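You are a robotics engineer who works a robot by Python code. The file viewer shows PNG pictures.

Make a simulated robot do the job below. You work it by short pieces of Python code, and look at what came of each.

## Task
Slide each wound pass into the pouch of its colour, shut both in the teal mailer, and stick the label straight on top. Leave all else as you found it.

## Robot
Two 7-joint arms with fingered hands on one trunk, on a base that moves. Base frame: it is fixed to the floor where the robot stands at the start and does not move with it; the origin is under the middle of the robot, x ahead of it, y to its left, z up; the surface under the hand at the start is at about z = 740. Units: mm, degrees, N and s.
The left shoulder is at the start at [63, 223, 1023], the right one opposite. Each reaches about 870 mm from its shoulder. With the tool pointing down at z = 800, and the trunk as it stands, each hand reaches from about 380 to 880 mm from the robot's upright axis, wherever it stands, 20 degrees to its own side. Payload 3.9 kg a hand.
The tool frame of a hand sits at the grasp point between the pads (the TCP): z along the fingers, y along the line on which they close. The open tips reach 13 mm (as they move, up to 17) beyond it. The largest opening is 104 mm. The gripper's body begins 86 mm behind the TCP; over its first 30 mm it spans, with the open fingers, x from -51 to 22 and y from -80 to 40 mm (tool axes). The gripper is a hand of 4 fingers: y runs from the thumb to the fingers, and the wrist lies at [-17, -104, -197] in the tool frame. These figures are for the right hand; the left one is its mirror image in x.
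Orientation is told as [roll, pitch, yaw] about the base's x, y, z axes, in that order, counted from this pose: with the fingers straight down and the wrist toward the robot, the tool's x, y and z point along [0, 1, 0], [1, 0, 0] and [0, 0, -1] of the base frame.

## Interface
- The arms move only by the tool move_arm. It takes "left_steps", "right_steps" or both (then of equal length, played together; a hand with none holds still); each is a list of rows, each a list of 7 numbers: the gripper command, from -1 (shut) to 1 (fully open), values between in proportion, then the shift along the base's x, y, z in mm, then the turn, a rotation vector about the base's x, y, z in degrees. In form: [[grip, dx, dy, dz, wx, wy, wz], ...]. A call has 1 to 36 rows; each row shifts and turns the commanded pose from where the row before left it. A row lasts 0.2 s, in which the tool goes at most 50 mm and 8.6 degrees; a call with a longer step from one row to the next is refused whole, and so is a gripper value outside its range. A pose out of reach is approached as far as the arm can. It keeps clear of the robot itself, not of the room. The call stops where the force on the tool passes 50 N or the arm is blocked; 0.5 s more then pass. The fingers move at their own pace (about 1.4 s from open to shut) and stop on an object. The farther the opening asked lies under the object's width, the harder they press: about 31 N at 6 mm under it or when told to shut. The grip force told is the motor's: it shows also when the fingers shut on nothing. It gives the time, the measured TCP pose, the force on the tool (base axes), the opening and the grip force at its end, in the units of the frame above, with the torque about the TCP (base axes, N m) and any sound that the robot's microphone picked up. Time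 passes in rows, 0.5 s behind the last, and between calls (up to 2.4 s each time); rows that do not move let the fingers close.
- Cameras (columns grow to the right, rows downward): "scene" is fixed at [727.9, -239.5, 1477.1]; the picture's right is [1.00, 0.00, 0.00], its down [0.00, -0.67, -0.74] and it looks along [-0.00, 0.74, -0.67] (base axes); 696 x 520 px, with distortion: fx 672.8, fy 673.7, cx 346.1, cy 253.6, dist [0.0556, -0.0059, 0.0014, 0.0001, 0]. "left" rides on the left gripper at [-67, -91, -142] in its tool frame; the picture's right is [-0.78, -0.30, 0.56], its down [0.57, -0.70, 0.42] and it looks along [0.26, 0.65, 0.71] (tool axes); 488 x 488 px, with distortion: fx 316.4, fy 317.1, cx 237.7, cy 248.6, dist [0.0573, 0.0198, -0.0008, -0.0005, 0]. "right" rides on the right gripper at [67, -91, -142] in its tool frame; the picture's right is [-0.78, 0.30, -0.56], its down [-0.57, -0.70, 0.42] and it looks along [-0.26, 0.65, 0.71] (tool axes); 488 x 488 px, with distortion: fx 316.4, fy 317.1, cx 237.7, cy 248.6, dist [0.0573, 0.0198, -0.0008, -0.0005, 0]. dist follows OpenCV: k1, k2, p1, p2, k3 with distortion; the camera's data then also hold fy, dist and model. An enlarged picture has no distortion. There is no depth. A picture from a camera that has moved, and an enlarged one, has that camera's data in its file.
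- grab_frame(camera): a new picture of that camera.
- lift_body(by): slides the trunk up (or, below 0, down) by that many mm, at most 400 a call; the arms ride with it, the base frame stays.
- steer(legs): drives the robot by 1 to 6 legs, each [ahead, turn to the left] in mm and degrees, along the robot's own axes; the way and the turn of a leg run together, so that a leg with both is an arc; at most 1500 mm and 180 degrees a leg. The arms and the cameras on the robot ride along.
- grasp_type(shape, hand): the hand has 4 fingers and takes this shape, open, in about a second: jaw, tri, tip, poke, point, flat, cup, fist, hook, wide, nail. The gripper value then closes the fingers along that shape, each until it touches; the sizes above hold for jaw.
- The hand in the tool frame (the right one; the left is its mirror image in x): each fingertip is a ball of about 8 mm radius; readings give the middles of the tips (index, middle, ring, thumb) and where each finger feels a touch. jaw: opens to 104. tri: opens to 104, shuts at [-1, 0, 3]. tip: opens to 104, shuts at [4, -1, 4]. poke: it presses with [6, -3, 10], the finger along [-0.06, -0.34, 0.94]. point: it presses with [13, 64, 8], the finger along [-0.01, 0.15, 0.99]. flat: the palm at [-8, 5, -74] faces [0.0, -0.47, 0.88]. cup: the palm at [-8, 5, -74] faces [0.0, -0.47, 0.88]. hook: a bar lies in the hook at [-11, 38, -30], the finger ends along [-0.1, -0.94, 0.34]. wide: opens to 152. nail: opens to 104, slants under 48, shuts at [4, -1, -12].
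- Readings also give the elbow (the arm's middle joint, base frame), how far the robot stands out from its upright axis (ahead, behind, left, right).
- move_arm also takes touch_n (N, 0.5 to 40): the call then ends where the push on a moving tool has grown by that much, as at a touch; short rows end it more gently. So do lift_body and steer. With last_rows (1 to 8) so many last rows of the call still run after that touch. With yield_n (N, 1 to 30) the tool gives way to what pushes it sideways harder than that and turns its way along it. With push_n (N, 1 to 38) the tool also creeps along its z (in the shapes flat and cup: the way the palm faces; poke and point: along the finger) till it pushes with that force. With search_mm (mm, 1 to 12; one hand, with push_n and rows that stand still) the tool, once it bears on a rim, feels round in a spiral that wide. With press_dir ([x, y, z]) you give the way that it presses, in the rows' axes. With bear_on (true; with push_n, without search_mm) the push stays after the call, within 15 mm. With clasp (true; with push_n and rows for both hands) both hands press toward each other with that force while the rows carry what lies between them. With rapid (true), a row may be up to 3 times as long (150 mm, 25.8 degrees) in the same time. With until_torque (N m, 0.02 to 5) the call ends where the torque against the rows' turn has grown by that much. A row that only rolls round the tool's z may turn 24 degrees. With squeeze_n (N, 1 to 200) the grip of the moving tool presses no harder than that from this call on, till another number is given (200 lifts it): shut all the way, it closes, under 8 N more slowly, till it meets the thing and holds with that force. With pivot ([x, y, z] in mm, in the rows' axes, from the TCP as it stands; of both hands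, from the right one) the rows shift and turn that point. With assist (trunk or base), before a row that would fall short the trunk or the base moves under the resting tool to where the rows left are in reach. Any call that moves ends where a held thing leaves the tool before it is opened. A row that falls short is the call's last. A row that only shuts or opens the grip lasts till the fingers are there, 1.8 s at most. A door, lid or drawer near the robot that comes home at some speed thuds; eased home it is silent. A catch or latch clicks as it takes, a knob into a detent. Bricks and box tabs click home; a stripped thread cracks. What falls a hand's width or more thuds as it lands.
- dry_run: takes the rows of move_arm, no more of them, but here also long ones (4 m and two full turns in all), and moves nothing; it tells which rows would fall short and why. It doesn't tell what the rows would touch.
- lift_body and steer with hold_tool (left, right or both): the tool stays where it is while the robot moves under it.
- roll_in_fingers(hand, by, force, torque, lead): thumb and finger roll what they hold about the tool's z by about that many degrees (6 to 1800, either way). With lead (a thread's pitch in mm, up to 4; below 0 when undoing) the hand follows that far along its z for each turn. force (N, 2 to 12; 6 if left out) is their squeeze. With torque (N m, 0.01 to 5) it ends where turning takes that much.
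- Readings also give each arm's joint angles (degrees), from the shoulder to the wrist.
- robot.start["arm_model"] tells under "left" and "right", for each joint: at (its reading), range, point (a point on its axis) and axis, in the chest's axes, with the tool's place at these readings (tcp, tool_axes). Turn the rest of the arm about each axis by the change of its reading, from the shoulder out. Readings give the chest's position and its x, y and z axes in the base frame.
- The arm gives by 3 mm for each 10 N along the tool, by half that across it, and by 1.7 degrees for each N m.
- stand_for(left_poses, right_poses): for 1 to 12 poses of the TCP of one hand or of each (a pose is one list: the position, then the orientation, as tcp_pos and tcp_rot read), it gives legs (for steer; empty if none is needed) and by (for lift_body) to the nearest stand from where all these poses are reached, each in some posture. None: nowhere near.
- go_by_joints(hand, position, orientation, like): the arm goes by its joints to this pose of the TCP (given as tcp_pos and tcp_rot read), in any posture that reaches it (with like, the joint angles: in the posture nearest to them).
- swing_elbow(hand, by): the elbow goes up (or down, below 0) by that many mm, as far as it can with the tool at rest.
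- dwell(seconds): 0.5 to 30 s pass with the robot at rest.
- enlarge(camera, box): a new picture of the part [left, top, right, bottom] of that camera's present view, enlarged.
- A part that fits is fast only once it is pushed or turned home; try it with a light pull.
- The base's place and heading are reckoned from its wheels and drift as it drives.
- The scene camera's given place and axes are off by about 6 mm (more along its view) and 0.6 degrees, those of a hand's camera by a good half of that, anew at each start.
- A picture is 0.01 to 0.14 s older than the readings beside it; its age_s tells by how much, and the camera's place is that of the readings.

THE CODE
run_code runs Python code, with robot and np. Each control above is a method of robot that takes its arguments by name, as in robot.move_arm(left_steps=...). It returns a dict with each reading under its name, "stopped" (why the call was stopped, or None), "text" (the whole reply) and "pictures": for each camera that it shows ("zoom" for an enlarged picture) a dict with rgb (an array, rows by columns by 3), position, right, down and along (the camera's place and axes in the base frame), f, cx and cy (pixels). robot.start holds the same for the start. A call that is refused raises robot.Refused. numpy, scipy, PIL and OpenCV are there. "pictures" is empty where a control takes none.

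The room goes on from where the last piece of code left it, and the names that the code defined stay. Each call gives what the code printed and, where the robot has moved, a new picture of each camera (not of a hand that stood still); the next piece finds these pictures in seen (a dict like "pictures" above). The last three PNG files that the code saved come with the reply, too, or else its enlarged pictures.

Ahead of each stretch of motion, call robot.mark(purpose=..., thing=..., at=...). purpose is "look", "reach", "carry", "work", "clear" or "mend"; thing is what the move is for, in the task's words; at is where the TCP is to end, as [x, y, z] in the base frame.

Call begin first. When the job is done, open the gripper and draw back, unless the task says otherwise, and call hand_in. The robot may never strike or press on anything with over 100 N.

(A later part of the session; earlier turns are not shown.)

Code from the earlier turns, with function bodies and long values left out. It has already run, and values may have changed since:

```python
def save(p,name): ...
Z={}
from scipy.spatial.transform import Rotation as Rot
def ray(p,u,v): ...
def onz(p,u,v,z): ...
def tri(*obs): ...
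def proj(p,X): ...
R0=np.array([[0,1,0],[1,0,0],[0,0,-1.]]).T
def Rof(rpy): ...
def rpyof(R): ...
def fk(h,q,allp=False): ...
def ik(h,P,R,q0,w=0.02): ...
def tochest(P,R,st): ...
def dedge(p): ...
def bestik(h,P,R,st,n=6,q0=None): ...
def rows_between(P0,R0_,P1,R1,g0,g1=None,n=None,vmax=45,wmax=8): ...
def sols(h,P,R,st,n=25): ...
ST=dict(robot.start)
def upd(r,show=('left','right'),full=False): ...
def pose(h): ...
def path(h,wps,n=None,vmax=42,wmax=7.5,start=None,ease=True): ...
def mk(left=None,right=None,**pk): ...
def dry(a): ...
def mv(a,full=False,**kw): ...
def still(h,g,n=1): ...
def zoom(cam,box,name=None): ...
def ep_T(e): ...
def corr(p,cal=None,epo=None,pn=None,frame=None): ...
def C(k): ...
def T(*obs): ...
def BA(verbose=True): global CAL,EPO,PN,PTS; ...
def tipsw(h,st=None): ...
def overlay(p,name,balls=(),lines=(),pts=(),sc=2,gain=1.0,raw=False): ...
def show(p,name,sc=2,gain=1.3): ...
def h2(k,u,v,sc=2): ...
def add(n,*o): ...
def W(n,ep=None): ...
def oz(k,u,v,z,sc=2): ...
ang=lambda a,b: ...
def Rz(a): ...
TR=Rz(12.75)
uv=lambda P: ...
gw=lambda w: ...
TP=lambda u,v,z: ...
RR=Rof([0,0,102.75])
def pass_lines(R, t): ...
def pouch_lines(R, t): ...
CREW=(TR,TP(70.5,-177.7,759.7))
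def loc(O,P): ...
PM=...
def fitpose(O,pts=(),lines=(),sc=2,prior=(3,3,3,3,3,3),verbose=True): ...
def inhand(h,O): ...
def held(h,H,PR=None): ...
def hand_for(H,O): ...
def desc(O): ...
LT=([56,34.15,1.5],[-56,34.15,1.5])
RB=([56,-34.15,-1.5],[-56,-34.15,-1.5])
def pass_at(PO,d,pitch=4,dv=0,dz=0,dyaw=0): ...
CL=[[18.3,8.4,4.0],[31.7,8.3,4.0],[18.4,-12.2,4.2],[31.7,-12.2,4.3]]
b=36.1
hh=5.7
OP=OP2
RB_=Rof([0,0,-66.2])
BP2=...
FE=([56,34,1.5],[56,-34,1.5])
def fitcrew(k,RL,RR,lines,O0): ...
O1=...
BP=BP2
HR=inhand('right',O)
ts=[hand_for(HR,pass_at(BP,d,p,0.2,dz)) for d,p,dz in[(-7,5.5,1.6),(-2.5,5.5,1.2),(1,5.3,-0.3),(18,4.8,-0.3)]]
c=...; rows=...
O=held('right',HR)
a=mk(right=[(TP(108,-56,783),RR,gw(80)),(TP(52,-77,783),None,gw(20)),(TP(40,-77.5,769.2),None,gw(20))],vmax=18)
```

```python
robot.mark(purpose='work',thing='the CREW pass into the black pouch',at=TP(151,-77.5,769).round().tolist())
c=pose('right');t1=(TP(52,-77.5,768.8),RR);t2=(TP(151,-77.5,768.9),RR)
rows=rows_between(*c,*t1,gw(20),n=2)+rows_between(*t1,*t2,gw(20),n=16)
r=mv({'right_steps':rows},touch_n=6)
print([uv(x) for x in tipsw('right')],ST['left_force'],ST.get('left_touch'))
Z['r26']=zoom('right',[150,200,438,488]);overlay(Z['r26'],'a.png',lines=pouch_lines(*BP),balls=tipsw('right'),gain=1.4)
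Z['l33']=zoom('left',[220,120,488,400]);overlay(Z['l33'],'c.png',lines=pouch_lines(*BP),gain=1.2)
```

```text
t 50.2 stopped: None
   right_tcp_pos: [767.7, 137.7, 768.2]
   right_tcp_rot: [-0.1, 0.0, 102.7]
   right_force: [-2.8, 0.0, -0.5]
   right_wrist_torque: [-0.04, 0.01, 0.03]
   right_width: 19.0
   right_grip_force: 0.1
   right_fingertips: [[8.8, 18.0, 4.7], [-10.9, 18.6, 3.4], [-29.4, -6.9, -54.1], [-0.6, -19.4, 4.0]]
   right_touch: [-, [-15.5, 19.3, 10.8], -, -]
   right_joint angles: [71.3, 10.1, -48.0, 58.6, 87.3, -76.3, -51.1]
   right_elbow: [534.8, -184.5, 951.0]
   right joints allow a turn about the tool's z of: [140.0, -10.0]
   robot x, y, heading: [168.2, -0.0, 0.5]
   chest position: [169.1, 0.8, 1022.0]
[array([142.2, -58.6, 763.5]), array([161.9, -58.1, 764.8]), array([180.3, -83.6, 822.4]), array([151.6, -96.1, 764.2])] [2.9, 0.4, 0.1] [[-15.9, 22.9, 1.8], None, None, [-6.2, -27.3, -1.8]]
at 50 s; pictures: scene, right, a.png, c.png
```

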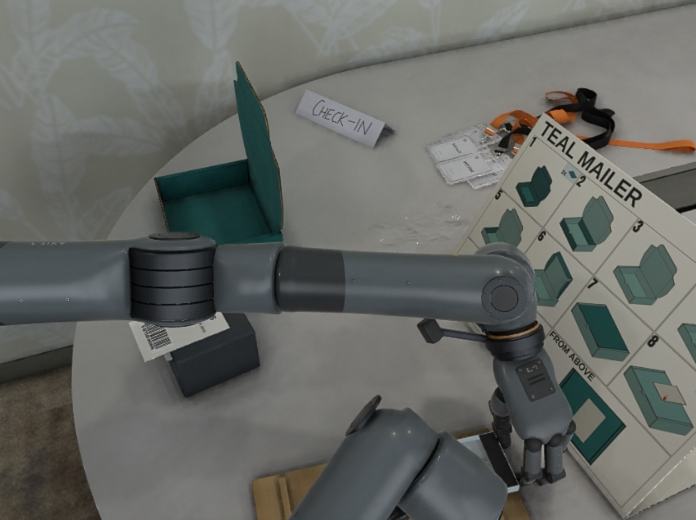

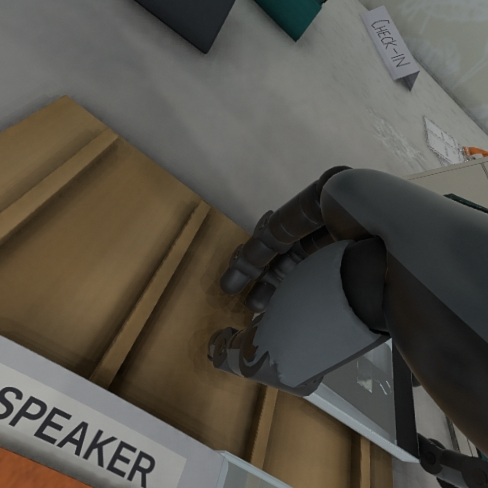

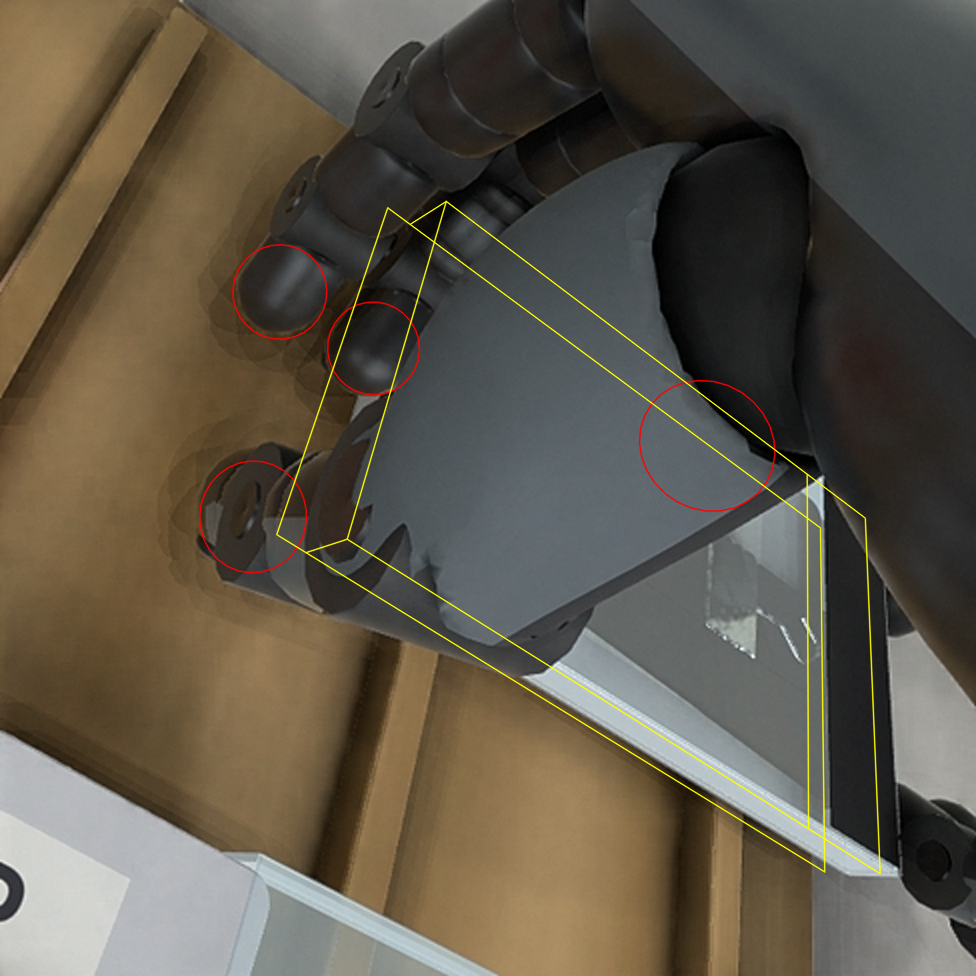

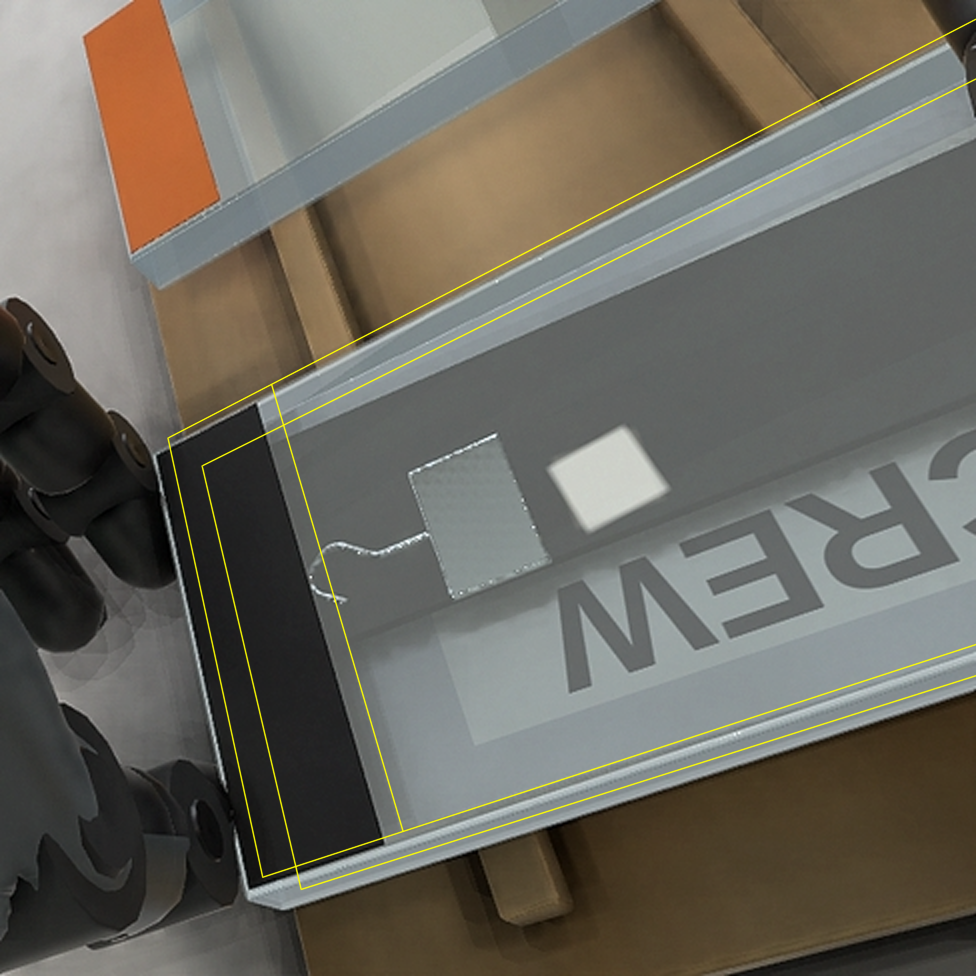

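```python
BP3=fitpose(BP,pts=[('l33',247,893,[127.5,b,hh]),('l33',155,455,[127.5,-b,hh]),('l33',284,908,[127.5,b,-hh]),('l33',950,40,[0,-b,hh])],lines=[('l33',970,692,[0,b,-hh],[127,b,-hh])],prior=(5,5,1,1,1,3))
print(desc(BP3))
for nm,u,v,X in[('FL',474,744,PM['FL']),('c1',551,563,CL[0]),('c2',454,599,CL[1]),('c3',496,435,CL[2]),('c4',410,473,CL[3])]:
    q=loc(BP3,oz('l33',u,v,760.5+X[2]));print(nm,q,'rear tip at',round(q[0]-X[0]-58.9,1))
```

```text
fit [ 7.2 -0.5 -3.1 -1.   2.2 -0. ] res [-1.1  2.  -0.2  8.2  0.1 -1.3  2.6  0.  -4.1]
(array([173.5, -56.9, 758.4]), array([-1. ,  2.2,  0.3]))
FL [89.3 27.8  7.8] rear tip at -5.2
c1 [71.6  9.8  9. ] rear tip at -5.6
c2 [84.9  9.4  9.5] rear tip at -5.7
c3 [ 71.5 -11.    8.9] rear tip at -5.8
c4 [ 84.5 -11.2   9.5] rear tip at -6.1
at 50 s; pictures: none, as the robot has not moved
```

```python
for nm,u,v,z in[('FLtop',247,893,767.2),('FRtop',155,455,767.2),('bandL',384,842,767.2),('bandR',257,403,767.2),('mouthR top',950,40,767.2),('FLbot',284,908,755.8)]: print(nm,uv(oz('l33',u,v,z)))
for nm,u,v,X in[('FL',474,744,PM['FL']),('c1',551,563,CL[0]),('c2',454,599,CL[1]),('c3',496,435,CL[2]),('c4',410,473,CL[3])]:
    q=uv(oz('l33',u,v,760.5+X[2]));print(nm,q,'rear tip at',round(q[0]-X[0]-58.9,1))
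Z['l34']=zoom('left',[428,100,488,220]);show(Z['l34'],'a.png')
```

```text
FLtop [296.2 -18.3 767.2]
FRtop [296.9 -89.8 767.2]
bandL [276.3 -19.2 767.2]
bandR [277.1 -89.8 767.2]
mouthR top [175.2 -91.3 767.2]
FLbot [296.7 -18.  755.8]
FL [262.9 -28.6 762.2] rear tip at 168.3
c1 [245.2 -46.7 764.5] rear tip at 168.0
c2 [258.6 -47.  764.5] rear tip at 168.0
c3 [245.3 -67.5 764.7] rear tip at 168.0
c4 [258.4 -67.5 764.8] rear tip at 167.8
at 50 s; pictures: a.png
```

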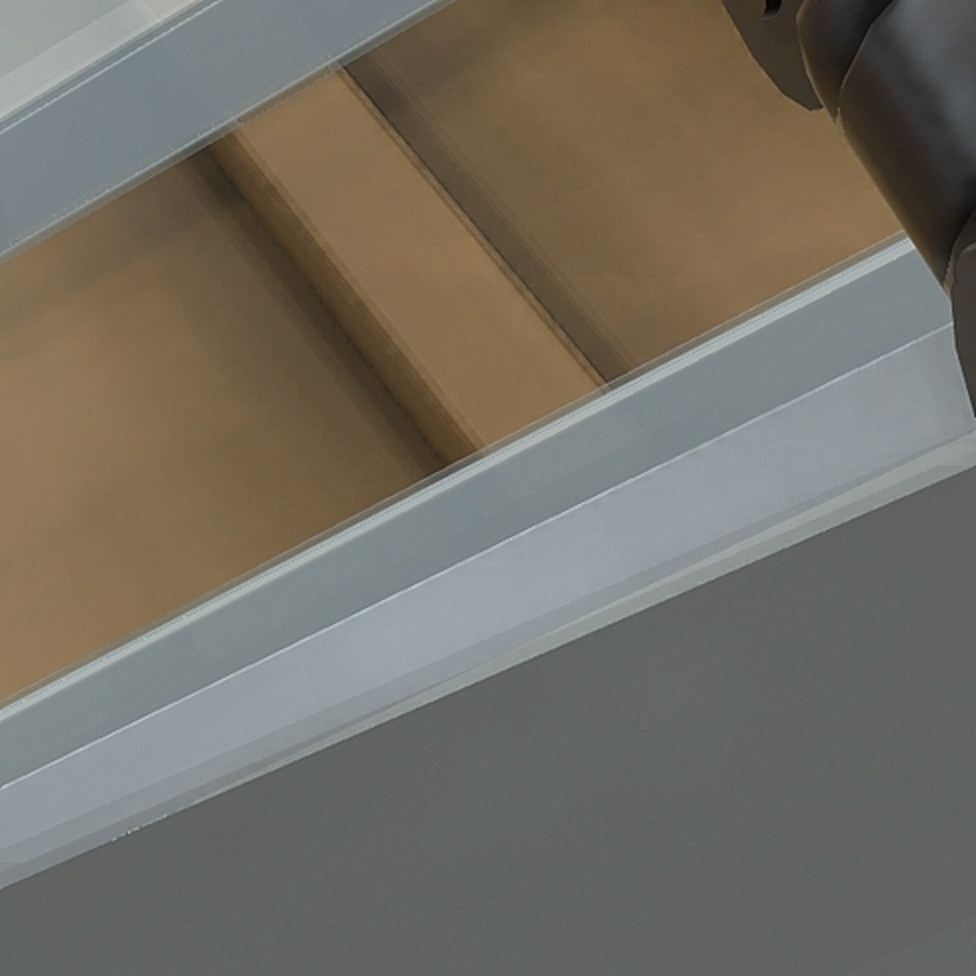

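```python
OP=fitpose(OP,pts=[('l33',84,37,[127.5,-b,hh]),('l33',131,257,[127.5,b,hh]),('l33',219,199,[107.5,b-1,hh]),('l32',884,165,[0,b,hh]),('l32',739,31,[0,-b,hh])],prior=(5,5,.05,.05,.05,2))
print(desc(OP))
print('speaker',uv(oz('r26',128,879,761.6)),uv(oz('r25',268,919,761.6)))
Rl=Rot.from_rotvec(-15*TR[:,1],degrees=True).as_matrix()@RB_
ce=uv(OP[1]+OP[0]@[127.5,0,0]);print(ce)
tips=np.array(ST['left_fingertips']);mid=(tips[0]+tips[3])/2
back=TP(ce[0]+10,ce[1],762.5)-Rl@mid
PL=pose('left')[0];PR=pose('right')[0]
vr=ce[1]-3-18
a=mk(left=[(PL+TR@[7,-8,3],None,None),(back+TR@[7,12,3],Rl,None),(back,Rl,None)],
     right=[(PR+TR@[-10,-2,12],None,None),(TP(90,-140,790),None,None),(TP(38,vr,783),None,None),(TP(32,vr,769.5),None,None)],vmax=24)
dry(a)
```

```text
fit [ 3.7  0.5 -0.   0.   0.  -0.1] res [-0.5 -0.6 -0.8  0.6 -0.5  1.1  0.5 -1.3  0.2 -1.8]
(array([ 166.6, -171. ,  761.5]), array([-0.,  0., -0.]))
speaker [ 153.8 -144.1  761.6] [  65.6 -141.7  761.6]
[ 294.1 -171.1  761.4]
DRY [10, 10] every row is in reach
left fingertips at the last pose, as now bent (base frame): [[943.0, 54.0, 764.0], [961.0, 61.0, 769.0], [952.0, 93.0, 828.0], [934.0, 101.0, 765.0]]
right fingertips at the last pose, as now bent (base frame): [[665.0, 14.0, 765.0], [683.0, 18.0, 765.0], [707.0, -2.0, 824.0], [681.0, -20.0, 766.0]]
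at 50 s; pictures: scene
```

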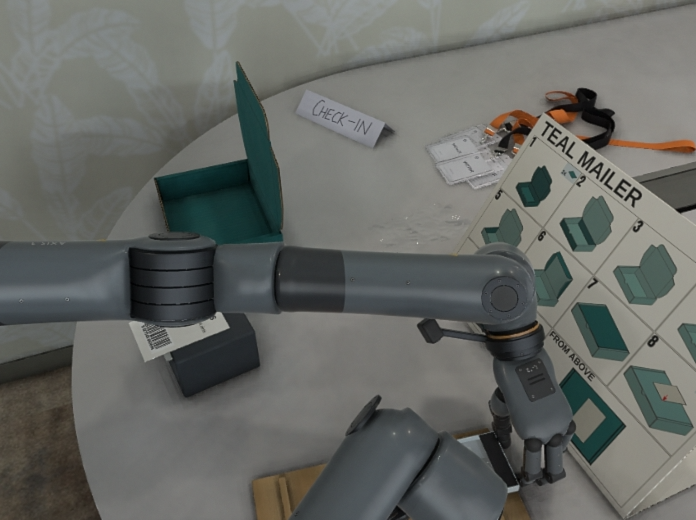

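```python
robot.mark(purpose='reach',thing='the SPEAKER pass and the orange pouch',at=TP(32,vr,769.5).round().tolist())
r=mv(a)
print([uv(x) for x in tipsw('left')],[uv(x) for x in tipsw('right')])
Z['r27']=zoom('right',[150,200,438,488]);overlay(Z['r27'],'a.png',lines=pass_lines(TR,TP(117,-170.5,760))+pouch_lines(*OP),balls=tipsw('right'),gain=1.4)
```

```text
t 52.6 stopped: None
   left_tcp_pos: [937.9, 78.9, 767.9]
   left_tcp_rot: [14.9, -3.0, -66.8]
   left_force: [0.3, -0.3, 0.5]
   left_wrist_torque: [-0.05, 0.02, -0.02]
   left_width: 29.7
   left_grip_force: 0.2
   left_fingertips: [[-8.8, 22.7, 3.7], [11.7, 22.9, 4.2], [29.6, -7.0, -53.0], [-0.4, -24.1, 3.1]]
   left_joint angles: [66.2, 29.0, -47.5, 57.1, 76.7, -54.9, -41.6]
   left_elbow: [526.8, 285.4, 951.1]
   right_tcp_pos: [676.2, -1.1, 769.2]
   right_tcp_rot: [-0.1, 0.2, 102.7]
   right_force: [-1.2, 0.1, 1.0]
   right_wrist_torque: [0.02, 0.01, 0.02]
   right_width: 19.0
   right_grip_force: 0.0
   right_fingertips: [[8.8, 18.0, 4.7], [-10.9, 18.6, 3.4], [-29.4, -6.9, -54.1], [-0.6, -19.4, 4.0]]
   right_touch: [-, [-8.4, 15.3, 12.7], -, -]
   right_joint angles: [49.6, 38.8, -42.9, 104.8, 88.7, -79.3, -40.2]
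   right_elbow: [478.3, -350.9, 897.3]
   left joints allow a turn about the tool's z of: [10.0, -70.0]
   right joints allow a turn about the tool's z of: [180.0, -110.0]
   robot x, y, heading: [168.2, -0.0, 0.5]
   chest position: [168.6, -0.8, 1020.6]
[array([ 300.8, -195.5,  763.3]), array([ 320.4, -191.9,  768. ]), array([ 316.9, -158.9,  826.3]), array([ 300.1, -148. ,  763.5])] [array([  22.4, -173.8,  764.4]), array([  42.1, -173.3,  765.8]), array([  60.4, -198.6,  823.4]), array([  31.7, -211.2,  765.3])]
at 53 s; pictures: scene, right, left, a.png
```

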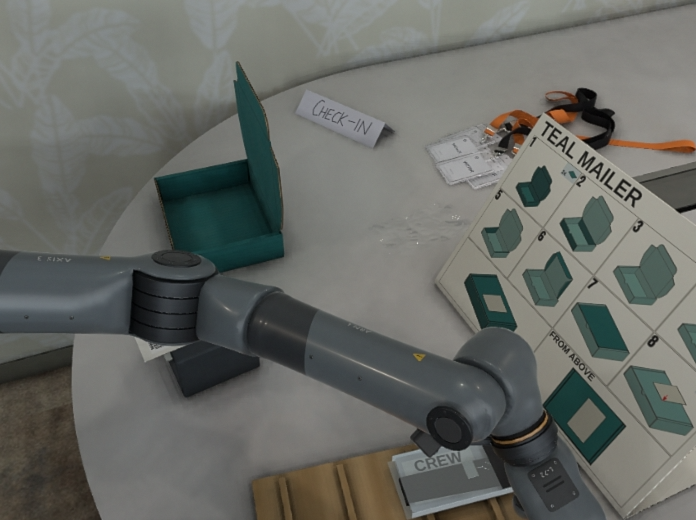

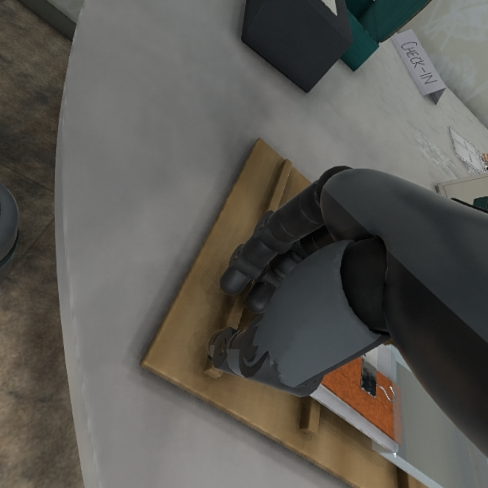

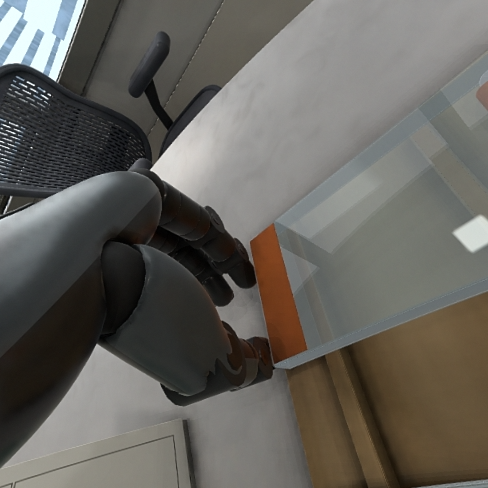

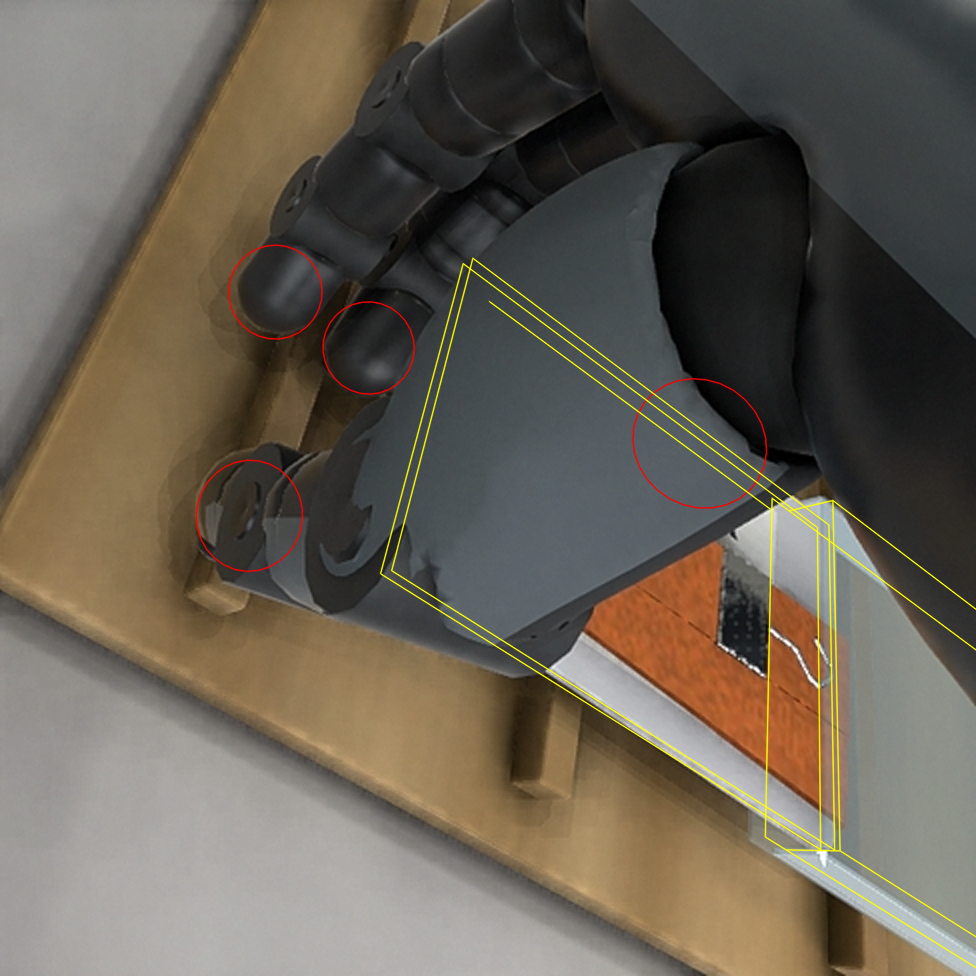

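```python
robot.mark(purpose='work',thing='the SPEAKER pass into the orange pouch',at=TP(148,vr,770.5).round().tolist())
c=pose('right');t0=(c[0]+[0,0,1.5],RR);t1=(TP(44,vr,770.7),RR);t2=(TP(148.5,vr,770.7),RR)
rows=rows_between(*c,*t0,gw(20),n=1)+rows_between(*t0,*t1,gw(20),n=2)+rows_between(*t1,*t2,gw(20),n=18)
r=mv({'right_steps':rows},touch_n=5)
print([uv(x) for x in tipsw('right')],ST['left_force'],ST.get('left_touch'))
Z['l35']=zoom('left',[238,130,488,380]);show(Z['l35'],'a.png')
```

```text
t 58.0 stopped: None
   right_tcp_pos: [791.2, 25.3, 769.9]
   right_tcp_rot: [0.0, 0.2, 102.8]
   right_force: [-3.2, -1.2, 0.2]
   right_wrist_torque: [-0.02, 0.02, 0.05]
   right_width: 18.9
   right_grip_force: 0.1
   right_fingertips: [[8.8, 18.0, 4.7], [-11.4, 17.2, 3.8], [-29.4, -6.9, -54.1], [-0.6, -19.4, 4.0]]
   right_touch: [-, [-16.9, 18.5, 3.8], -, -]
   right_joint angles: [65.5, 23.1, -43.8, 66.1, 90.7, -82.2, -57.1]
   right_elbow: [529.2, -256.7, 939.7]
   right joints allow a turn about the tool's z of: [130.0, -30.0]
   robot x, y, heading: [168.2, -0.0, 0.5]
   chest position: [168.5, -0.6, 1020.6]
[array([ 140.3, -173.5,  765.1]), array([ 160.5, -174.3,  766. ]), array([ 178.5, -198.2,  824. ]), array([ 149.7, -210.9,  766. ])] [1.5, 1.4, 0.1] [[-15.9, 24.8, -3.4], None, None, [-6.4, -28.8, -2.9]]
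at 58 s; pictures: scene, right, a.png
```

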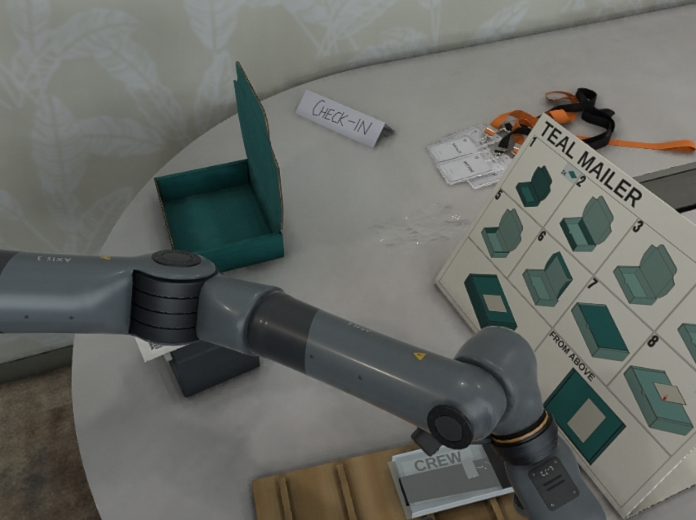

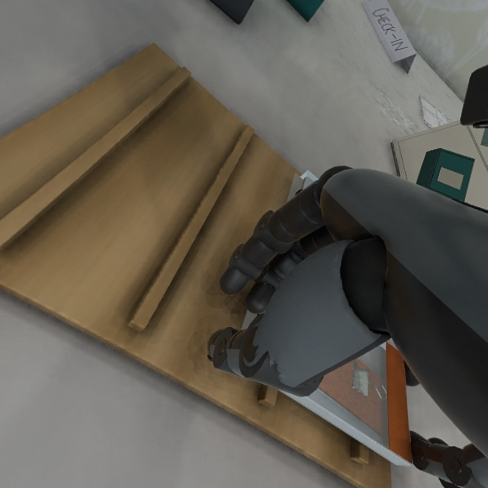

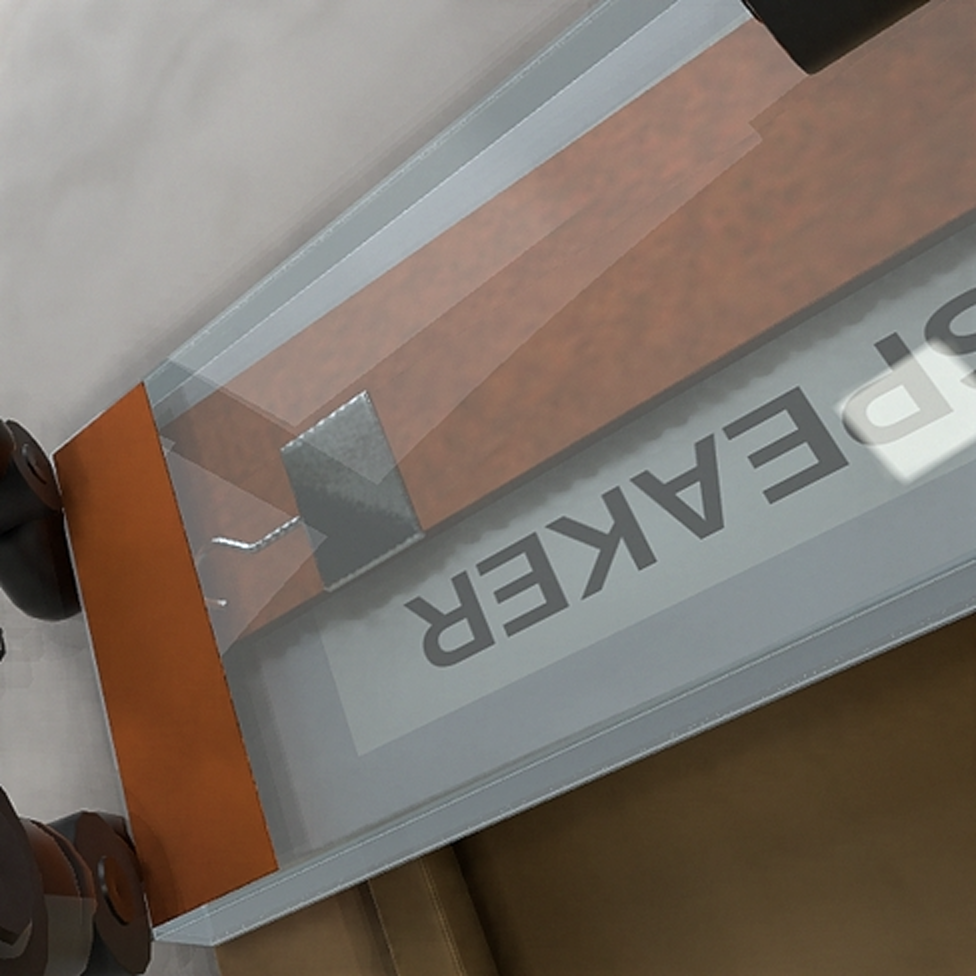

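```python
for nm,u,v,z in[('FLtop',152,935,767.2),('FRtop',54,455,767.2),('bandL',278,868,767.2),('bandR',143,382,767.2),('FLbot',214,944,755.8)]: print(nm,uv(oz('l35',u,v,z)))
for nm,u,v,X in[('FL',358,755,PM['FL']),('c1',425,534,CL[0]),('c2',328,591,CL[1]),('c3',367,391,CL[2]),('c4',282,449,CL[3])]:
    q=uv(oz('l35',u,v,760.5+X[2]));print(nm,q,'rear tip at',round(q[0]-X[0]-58.9,1))
show(Z['b1'],'a.png',sc=1.5,gain=1.8);show(Z['r5'],'b.png',gain=1.8);show(Z['r6'],'c.png',gain=1.8)
```

```text
FLtop [ 292.9 -138.4  767.2]
FRtop [ 292.7 -209.6  767.2]
bandL [ 273.  -139.3  767.2]
bandR [ 273.3 -209.7  767.2]
FLbot [ 293.3 -138.2  755.8]
FL [ 262.  -148.7  762.2] rear tip at 167.4
c1 [ 243.9 -166.7  764.5] rear tip at 166.7
c2 [ 257.6 -167.   764.5] rear tip at 167.0
c3 [ 243.8 -187.3  764.7] rear tip at 166.5
c4 [ 257.1 -187.5  764.8] rear tip at 166.5
at 58 s; pictures: a.png, b.png, c.png
```

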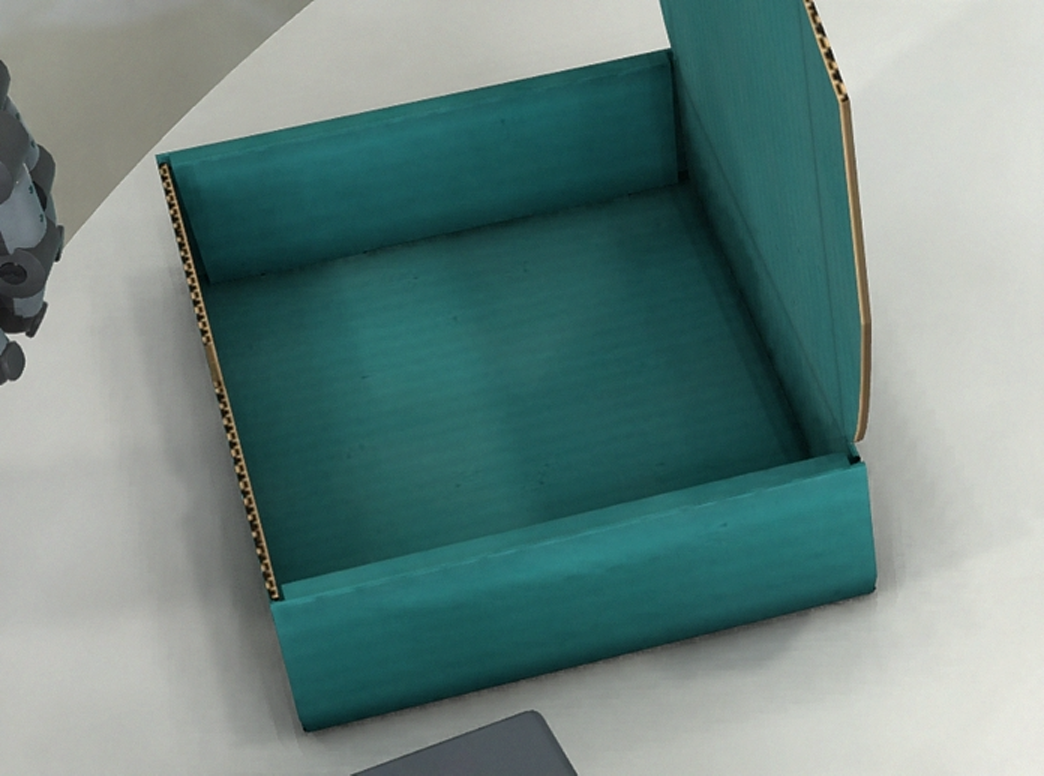

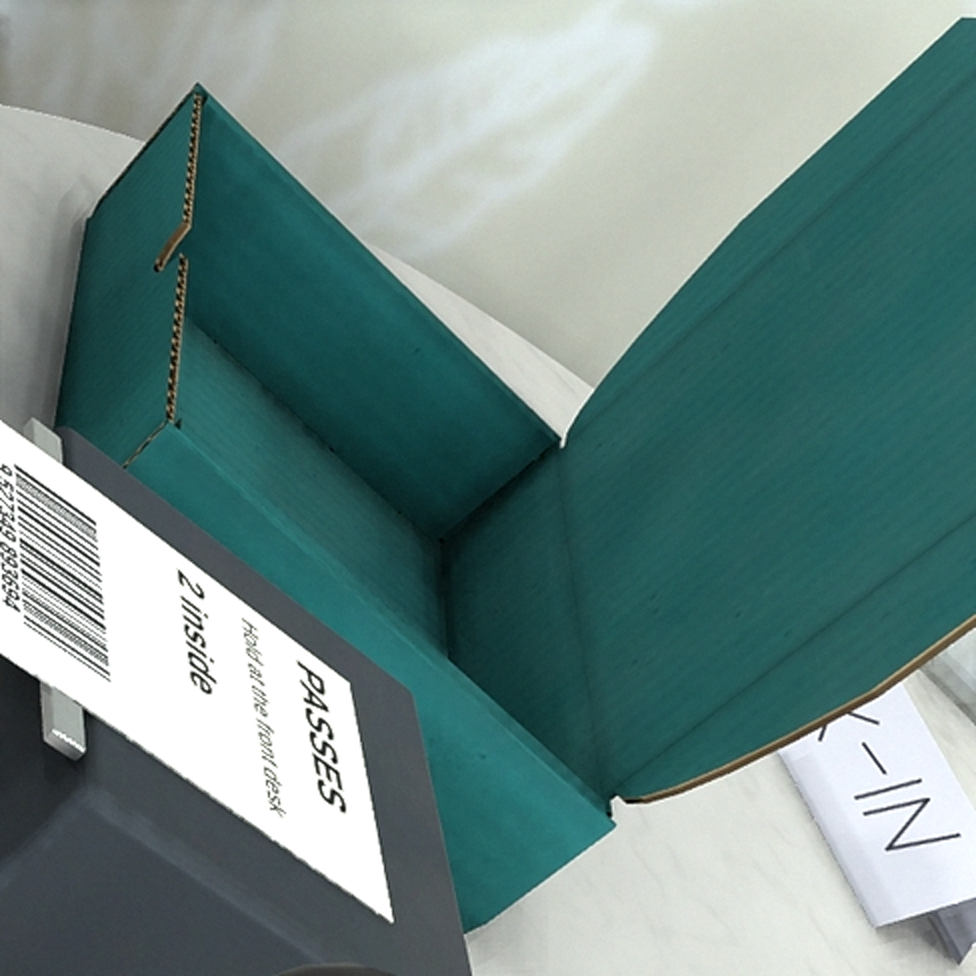

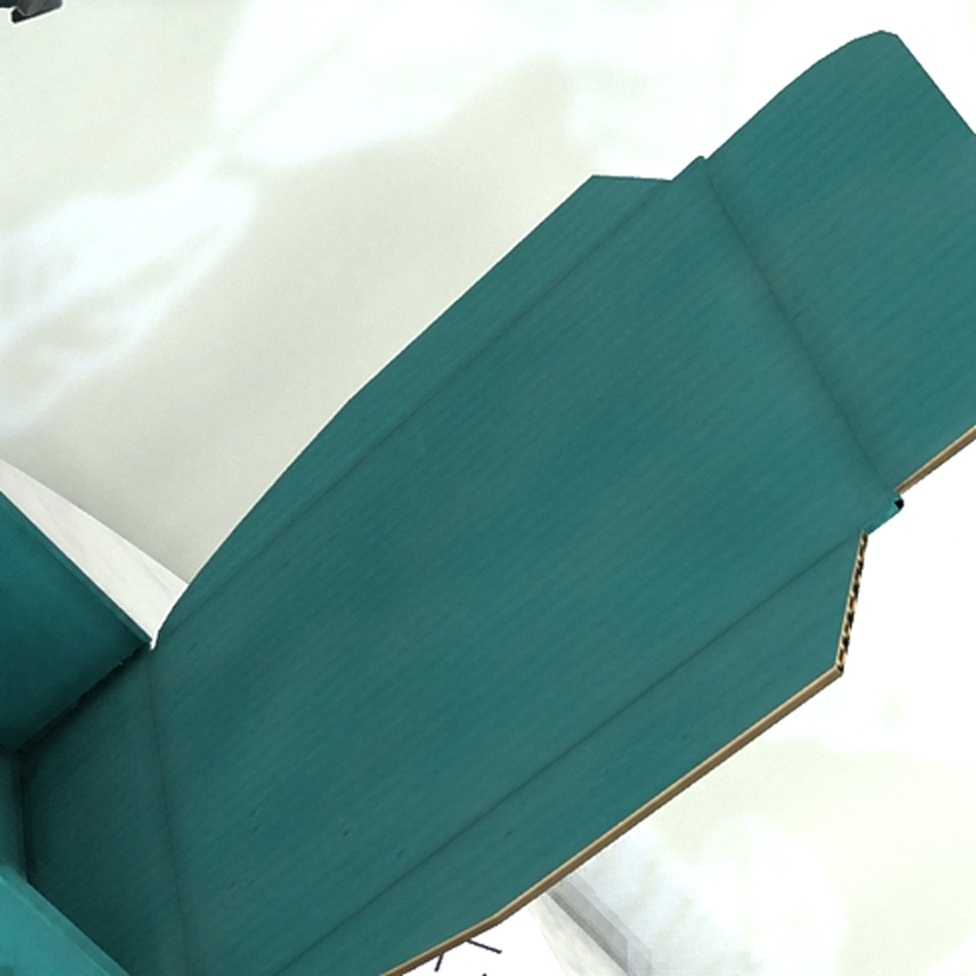

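```python
Bp={}
def tt(n,*o):
    X,e=T(*o);Bp[n]=X;print(n,X,e)
tt('FRt',h2('b1',272,603,1.5),h2('r5',166,421),('l5',317,229))
tt('FLt',h2('b1',158,155,1.5),h2('r5',198,83),('l6',157,416))
tt('BRt',h2('b1',865,463,1.5),h2('r5',616,822))
tt('BLt',h2('b1',670,48,1.5),h2('r5',560,437))
tt('FRb',h2('b1',304,730,1.5),('l5',419,294))
tt('FLb',h2('r5',88,218),('l6',307,407))
tt('BLin_b',h2('b1',680,181,1.5),h2('r5',441,539))
tt('wingR',('b2',416,415),h2('r6',838,666),('l4',357,29))
tt('wingL',('b2',251,94),h2('r6',594,175))
tt('wrootR',('b2',387,340),h2('r6',863,534),('l4',255,91))
tt('lidR',('b2',385,320),h2('r6',899,502),('l4',235,80))
tt('wbendR',h2('b1',862,318,1.5),h2('r6',493,917),h2('r5',874,685))
tt('wbaseR',h2('b1',857,440,1.5),h2('r5',637,800))
fl,fr,br,bl=[Bp[k] for k in('FLt','FRt','BRt','BLt')]
print(ang(fr,br),ang(fl,bl),ang(fr,fl)-90,ang(br,bl)-90,[np.linalg.norm(x) for x in(fr-br,fl-bl,fr-fl,br-bl)])
MA=np.mean([ang(fr,br),ang(fl,bl),ang(fr,fl)-90,ang(br,bl)-90]);MR=Rz(MA);MO=(br+bl)/2*[1,1,0]
ml=lambda P:MR.T@(np.array(P)-MO)
print(MA,MO)
for k,v in Bp.items(): print(k,ml(v))
def onplane(k,u,v,P0,n):
    o,d=ray(C(k),u,v);return o+d*((P0-o)@n)/(d@n)
lidn=np.cross(Bp['wingL']-Bp['wingR'],Bp['wingR']-Bp['wbaseR']);lidn/=np.linalg.norm(lidn);print(MR.T@lidn)
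for nm,k,u,v in[('flap top L','r6',885,31),('flap L edge','r6',780,92),('flaptop','r6',975,140),('crease L','r6',706,162),('crease R','r6',895,490),('wing crease L top','r6',668,182),('wing crease L bot','r6',160,640),('wbendL','r6',346,402),('wL2','r6',175,605),('hingeL','r6',152,660),('hingeR','r5',604,790),('wing crease R','r6',600,745)]:
    print(nm,ml(onplane(*h2(k,u,v),Bp['wingR'],lidn)))
print('label',[W(n) for n in('labA','labB','labC','labD')],ang(W('labA'),W('labD')))
print('disp bottom',T(('s3',316,488),('r4',43,408)), T(('s3',450,50),('l1',27,288)))
```

```text
FRt [456.5 521.7 790. ] [0.4 0.2 0.3]
FLt [381.  735.4 790.1] [0.4 0.4 0.1]
BRt [616.7 577.1 790.9] [0.1 0.1]
BLt [539.8 787.8 791.6] [1.2 1.2]
FRb [456.9 521.4 742.1] [0.2 0.2]
FLb [382.  735.9 741.1] [0.1 0.1]
BLin_b [538.4 775.5 747.3] [0.3 0.3]
wingR [624.5 553.  933.7] [0.3 0.3 0.2]
wingL [530.2 813.7 933.5] [0.1 0.1]
wrootR [612.  587.  946.4] [0.4 0.1 0.3]
lidR [611.7 588.2 953.8] [0.5 0.2 0.5]
wbendR [623.7 553.7 861.4] [0.5 0.9 0.5]
wbaseR [615.3 578.3 798.3] [0.3 0.3]
19.068341076295926 18.260518314535066 19.469326487022627 20.077896548771747 [np.float64(169.54351491567047), np.float64(167.1983999800024), np.float64(226.60704767228185), np.float64(224.28013451077857)]
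19.219020606656343 [578.2 682.4   0. ]
FRt [-167.9 -111.7  790. ]
FLt [-168.8  114.9  790.1]
BRt [   1.7 -112.1  790.9]
BLt [ -1.7 112.1 791.6]
FRb [-167.6 -112.1  742.1]
FLb [-167.8  115.1  741.1]
BLin_b [ -7.  101.  747.3]
wingR [   1.1 -137.5  933.7]
wingL [ -2.2 139.7 933.5]
wrootR [   0.5 -101.2  946.4]
lidR [   0.5 -100.   953.8]
wbendR [   0.5 -136.5  861.4]
wbaseR [   0.7 -110.5  798.3]
[ 1.  0. -0.]
flap top L [ -1.5  82.7 993.6]
flap L edge [ -1.6  97.4 972.7]
flaptop [ -0.6   6.5 994.3]
crease L [ -1.6  95.7 954.3]
crease R [  0.6 -94.4 954.2]
wing crease L top [ -1.7 102.4 946.1]
wing crease L bot [ -1.8 102.3 794.7]
wbendL [ -2.2 140.4 860.5]
wL2 [ -1.9 114.3 800.9]
hingeL [ -1.7  95.2 791.3]
hingeR [  0.5 -95.8 789.4]
wing crease R [   0.7 -104.9  890.7]
label [array([428.1, 370.5, 814.6]), array([463.9, 303.7, 814.4]), array([563.9, 357.8, 815. ]), array([528.1, 424.7, 815. ])] 28.452825827706842
disp bottom (array([503.8, 302.3, 740.3]), array([0.3, 0.3])) (array([542. , 454.8, 812.1]), array([0.1, 0.1]))
at 58 s; pictures: none, as the robot has not moved
```

```python
Z['s8']=zoom('scene',[380,425,520,520]);BP=(Rz(12.75+0.6),TP(169.1,-55.3,761.5));overlay(Z['s8'],'a.png',lines=pouch_lines(*BP),sc=1.5,gain=1.3)
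OP=(TR,TP(165.3,-174,761.5))
PL=pose('left')[0];PR=pose('right')[0]
gB=BP[1]+BP[0]@[60,0,0];RLb=Rof([0,0,13.35-90])
a=mk(left=[(PL+TR@[4,2,20],None,None),(TP(268,-112,800),None,gw(70)),(gB*[1,1,0]+[0,0,790],RLb,gw(86))],
     right=[(PR+TR@[-14,-2,14],None,None),(TP(60,-205,840),None,None),(TP(0,-215,880),None,gw(40))],vmax=28)
if dry(a):
    robot.mark(purpose='reach',thing='the black pouch',at=[round(gB[0]),round(gB[1]),765])
    r=mv(a)
    Z['l36']=zoom('left',[190,195,450,455]);overlay(Z['l36'],'b.png',lines=pouch_lines(*BP),balls=tipsw('left'),gain=1.3)
```

```text
DRY [9, 9] every row is in reach
left fingertips at the last pose, as now bent (base frame): [[836.0, 152.0, 785.0], [855.0, 156.0, 785.0], [867.0, 190.0, 843.0], [835.0, 200.0, 787.0]]
right fingertips at the last pose, as now bent (base frame): [[640.0, -16.0, 877.0], [658.0, -13.0, 877.0], [682.0, -32.0, 935.0], [656.0, -50.0, 878.0]]
t 60.3 stopped: None
   left_tcp_pos: [839.8, 175.5, 789.6]
   left_tcp_rot: [-0.1, 0.1, -76.6]
   left_force: [0.1, -0.4, -0.7]
   left_wrist_torque: [0.04, -0.01, 0.04]
   left_width: 87.3
   left_grip_force: 0.0
   left_fingertips: [[-11.2, 50.0, 3.5], [10.7, 51.2, 4.4], [29.6, -7.0, -53.0], [0.0, -50.8, 3.7]]
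   left_joint angles: [58.3, 45.0, -38.7, 71.5, 93.9, -77.4, -48.8]
   left_elbow: [494.1, 369.3, 954.7]
   right_tcp_pos: [652.7, -31.7, 881.1]
   right_tcp_rot: [-0.2, 0.2, 102.6]
   right_force: [-0.7, -0.2, 0.1]
   right_wrist_torque: [0.01, 0.02, 0.01]
   right_width: 37.7
   right_grip_force: 0.0
   right_fingertips: [[9.2, 28.3, 5.2], [-10.8, 27.7, 4.3], [-29.4, -6.9, -54.1], [-0.5, -28.9, 3.4]]
   right_joint angles: [53.6, 45.6, -32.1, 113.4, 99.2, -88.1, -32.2]
   right_elbow: [481.3, -380.4, 939.1]
   left joints allow a turn about the tool's z of: [30.0, -200.0]
   right joints allow a turn about the tool's z of: [220.0, -150.0]
   robot x, y, heading: [168.2, -0.0, 0.5]
   chest position: [167.9, 1.1, 1023.3]
at 60 s; pictures: scene, right, left, a.png, b.png
```

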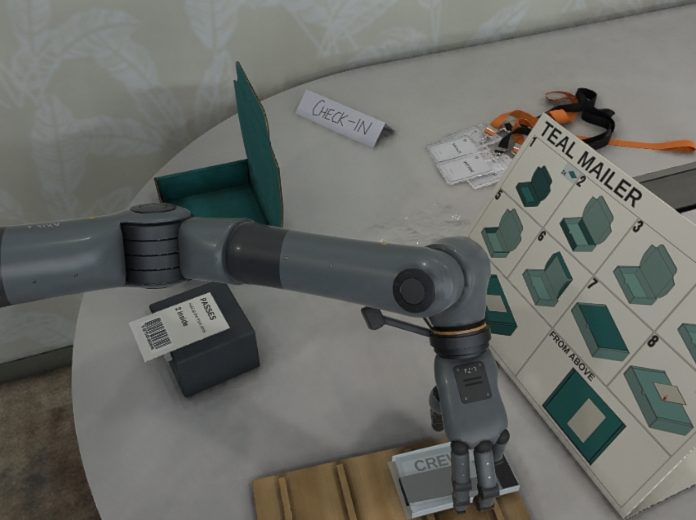

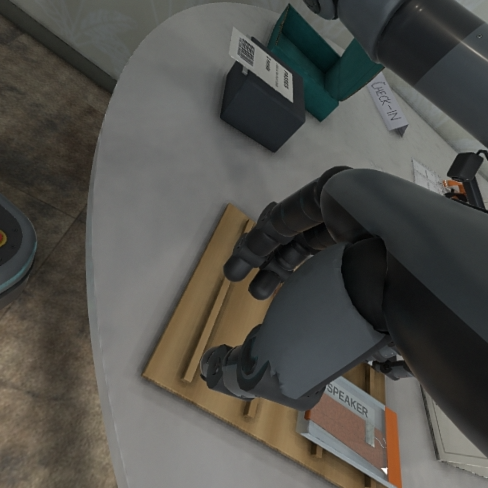

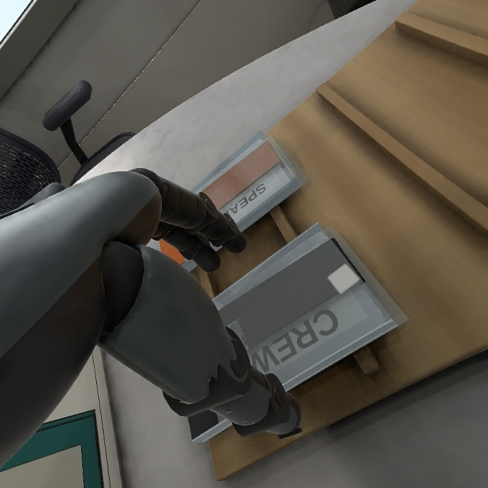

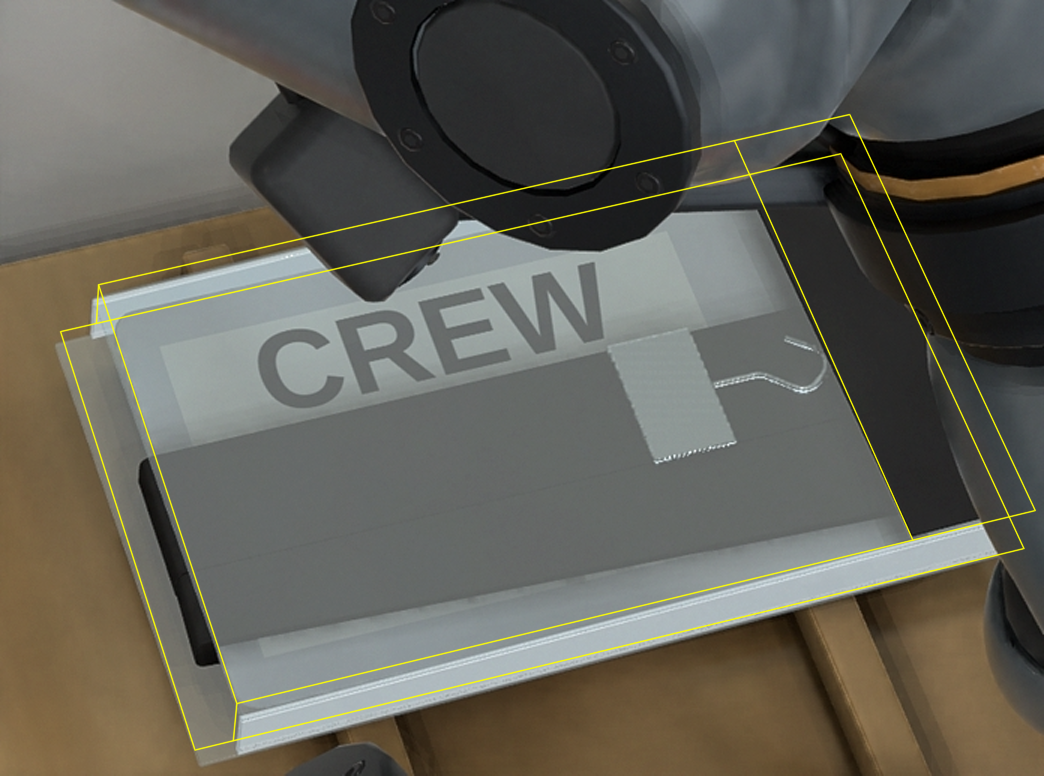

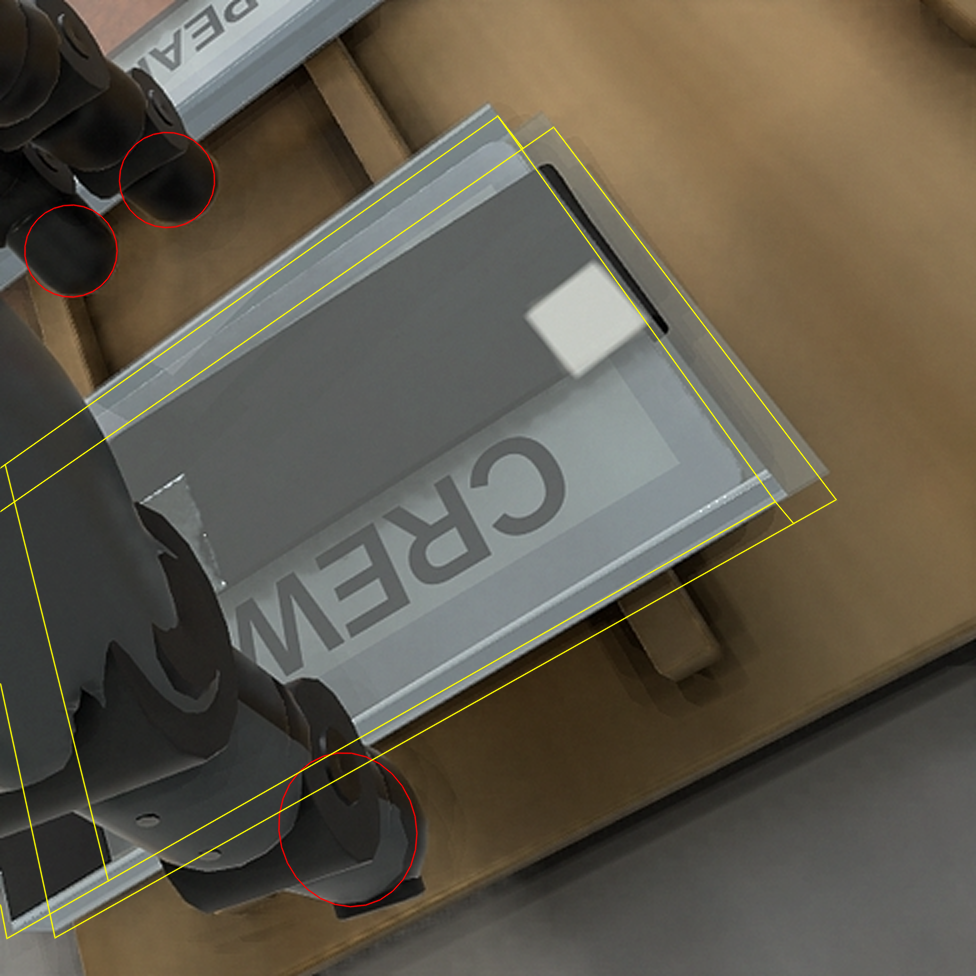

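```python
BP=fitpose(BP,pts=[('l36',489,104,[0,-b,hh]),('l36',768,476,[0,b,hh]),('l36',830,472,[-6,b,-hh]),('l36',543,113,[-6,-b,-hh]),('l36',8,929,[127.5,b,hh])],prior=(5,5,.05,.05,.05,3));print(desc(BP))
gB=BP[1]+BP[0]@[60,-0.5,0];RLb=Rof([0,0,rpyof(BP[0]@R0)[2]-90])
a=mk(left=[(gB*[1,1,0]+[0,0,764.7],RLb,gw(80))],vmax=11)
a['left_steps']+=[[-1,0,0,0,0,0,0]]
r=mv(a,squeeze_n=6)
print([uv(x) for x in tipsw('left')])
Z['l37']=zoom('left',[175,185,435,445]);overlay(Z['l37'],'b.png',lines=pouch_lines(*BP),balls=tipsw('left'),gain=1.3)
```

```text
fit [-0.6 -3.   0.   0.  -0.   1. ] res [-0.3 -0.2  0.2 -0.4 -0.8  0.8  0.4  0.8  1.6 -0.3]
(array([168.5, -58.3, 761.5]), array([ 0. , -0. ,  1.6]))
t 62.6 stopped: None
   left_tcp_pos: [838.9, 174.3, 765.9]
   left_tcp_rot: [0.3, 0.0, -75.7]
   left_force: [0.0, -0.2, 0.5]
   left_wrist_torque: [0.0, 0.03, 0.0]
   left_width: 67.8
   left_grip_force: 6.1
   left_fingertips: [[-10.8, 42.0, 3.8], [10.7, 42.3, 3.9], [30.4, -7.0, -56.3], [0.3, -42.6, 2.0]]
   left_touch: [[-11.0, 36.6, 3.9], [11.7, 35.5, 3.9], -, [0.4, -36.0, 3.7]]
   left_joint angles: [56.8, 45.4, -40.8, 72.4, 93.8, -73.9, -48.7]
   left_elbow: [489.0, 369.9, 947.3]
   left joints allow a turn about the tool's z of: [30.0, -190.0]
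   robot x, y, heading: [168.2, -0.0, 0.5]
   chest position: [168.0, 0.9, 1021.6]
[array([218.9, -98.9, 762. ]), array([240.4, -98.7, 762.1]), array([258.4, -48.9, 822.4]), array([227.7, -14.1, 763.9])]
at 63 s; pictures: scene, left, b.png
```

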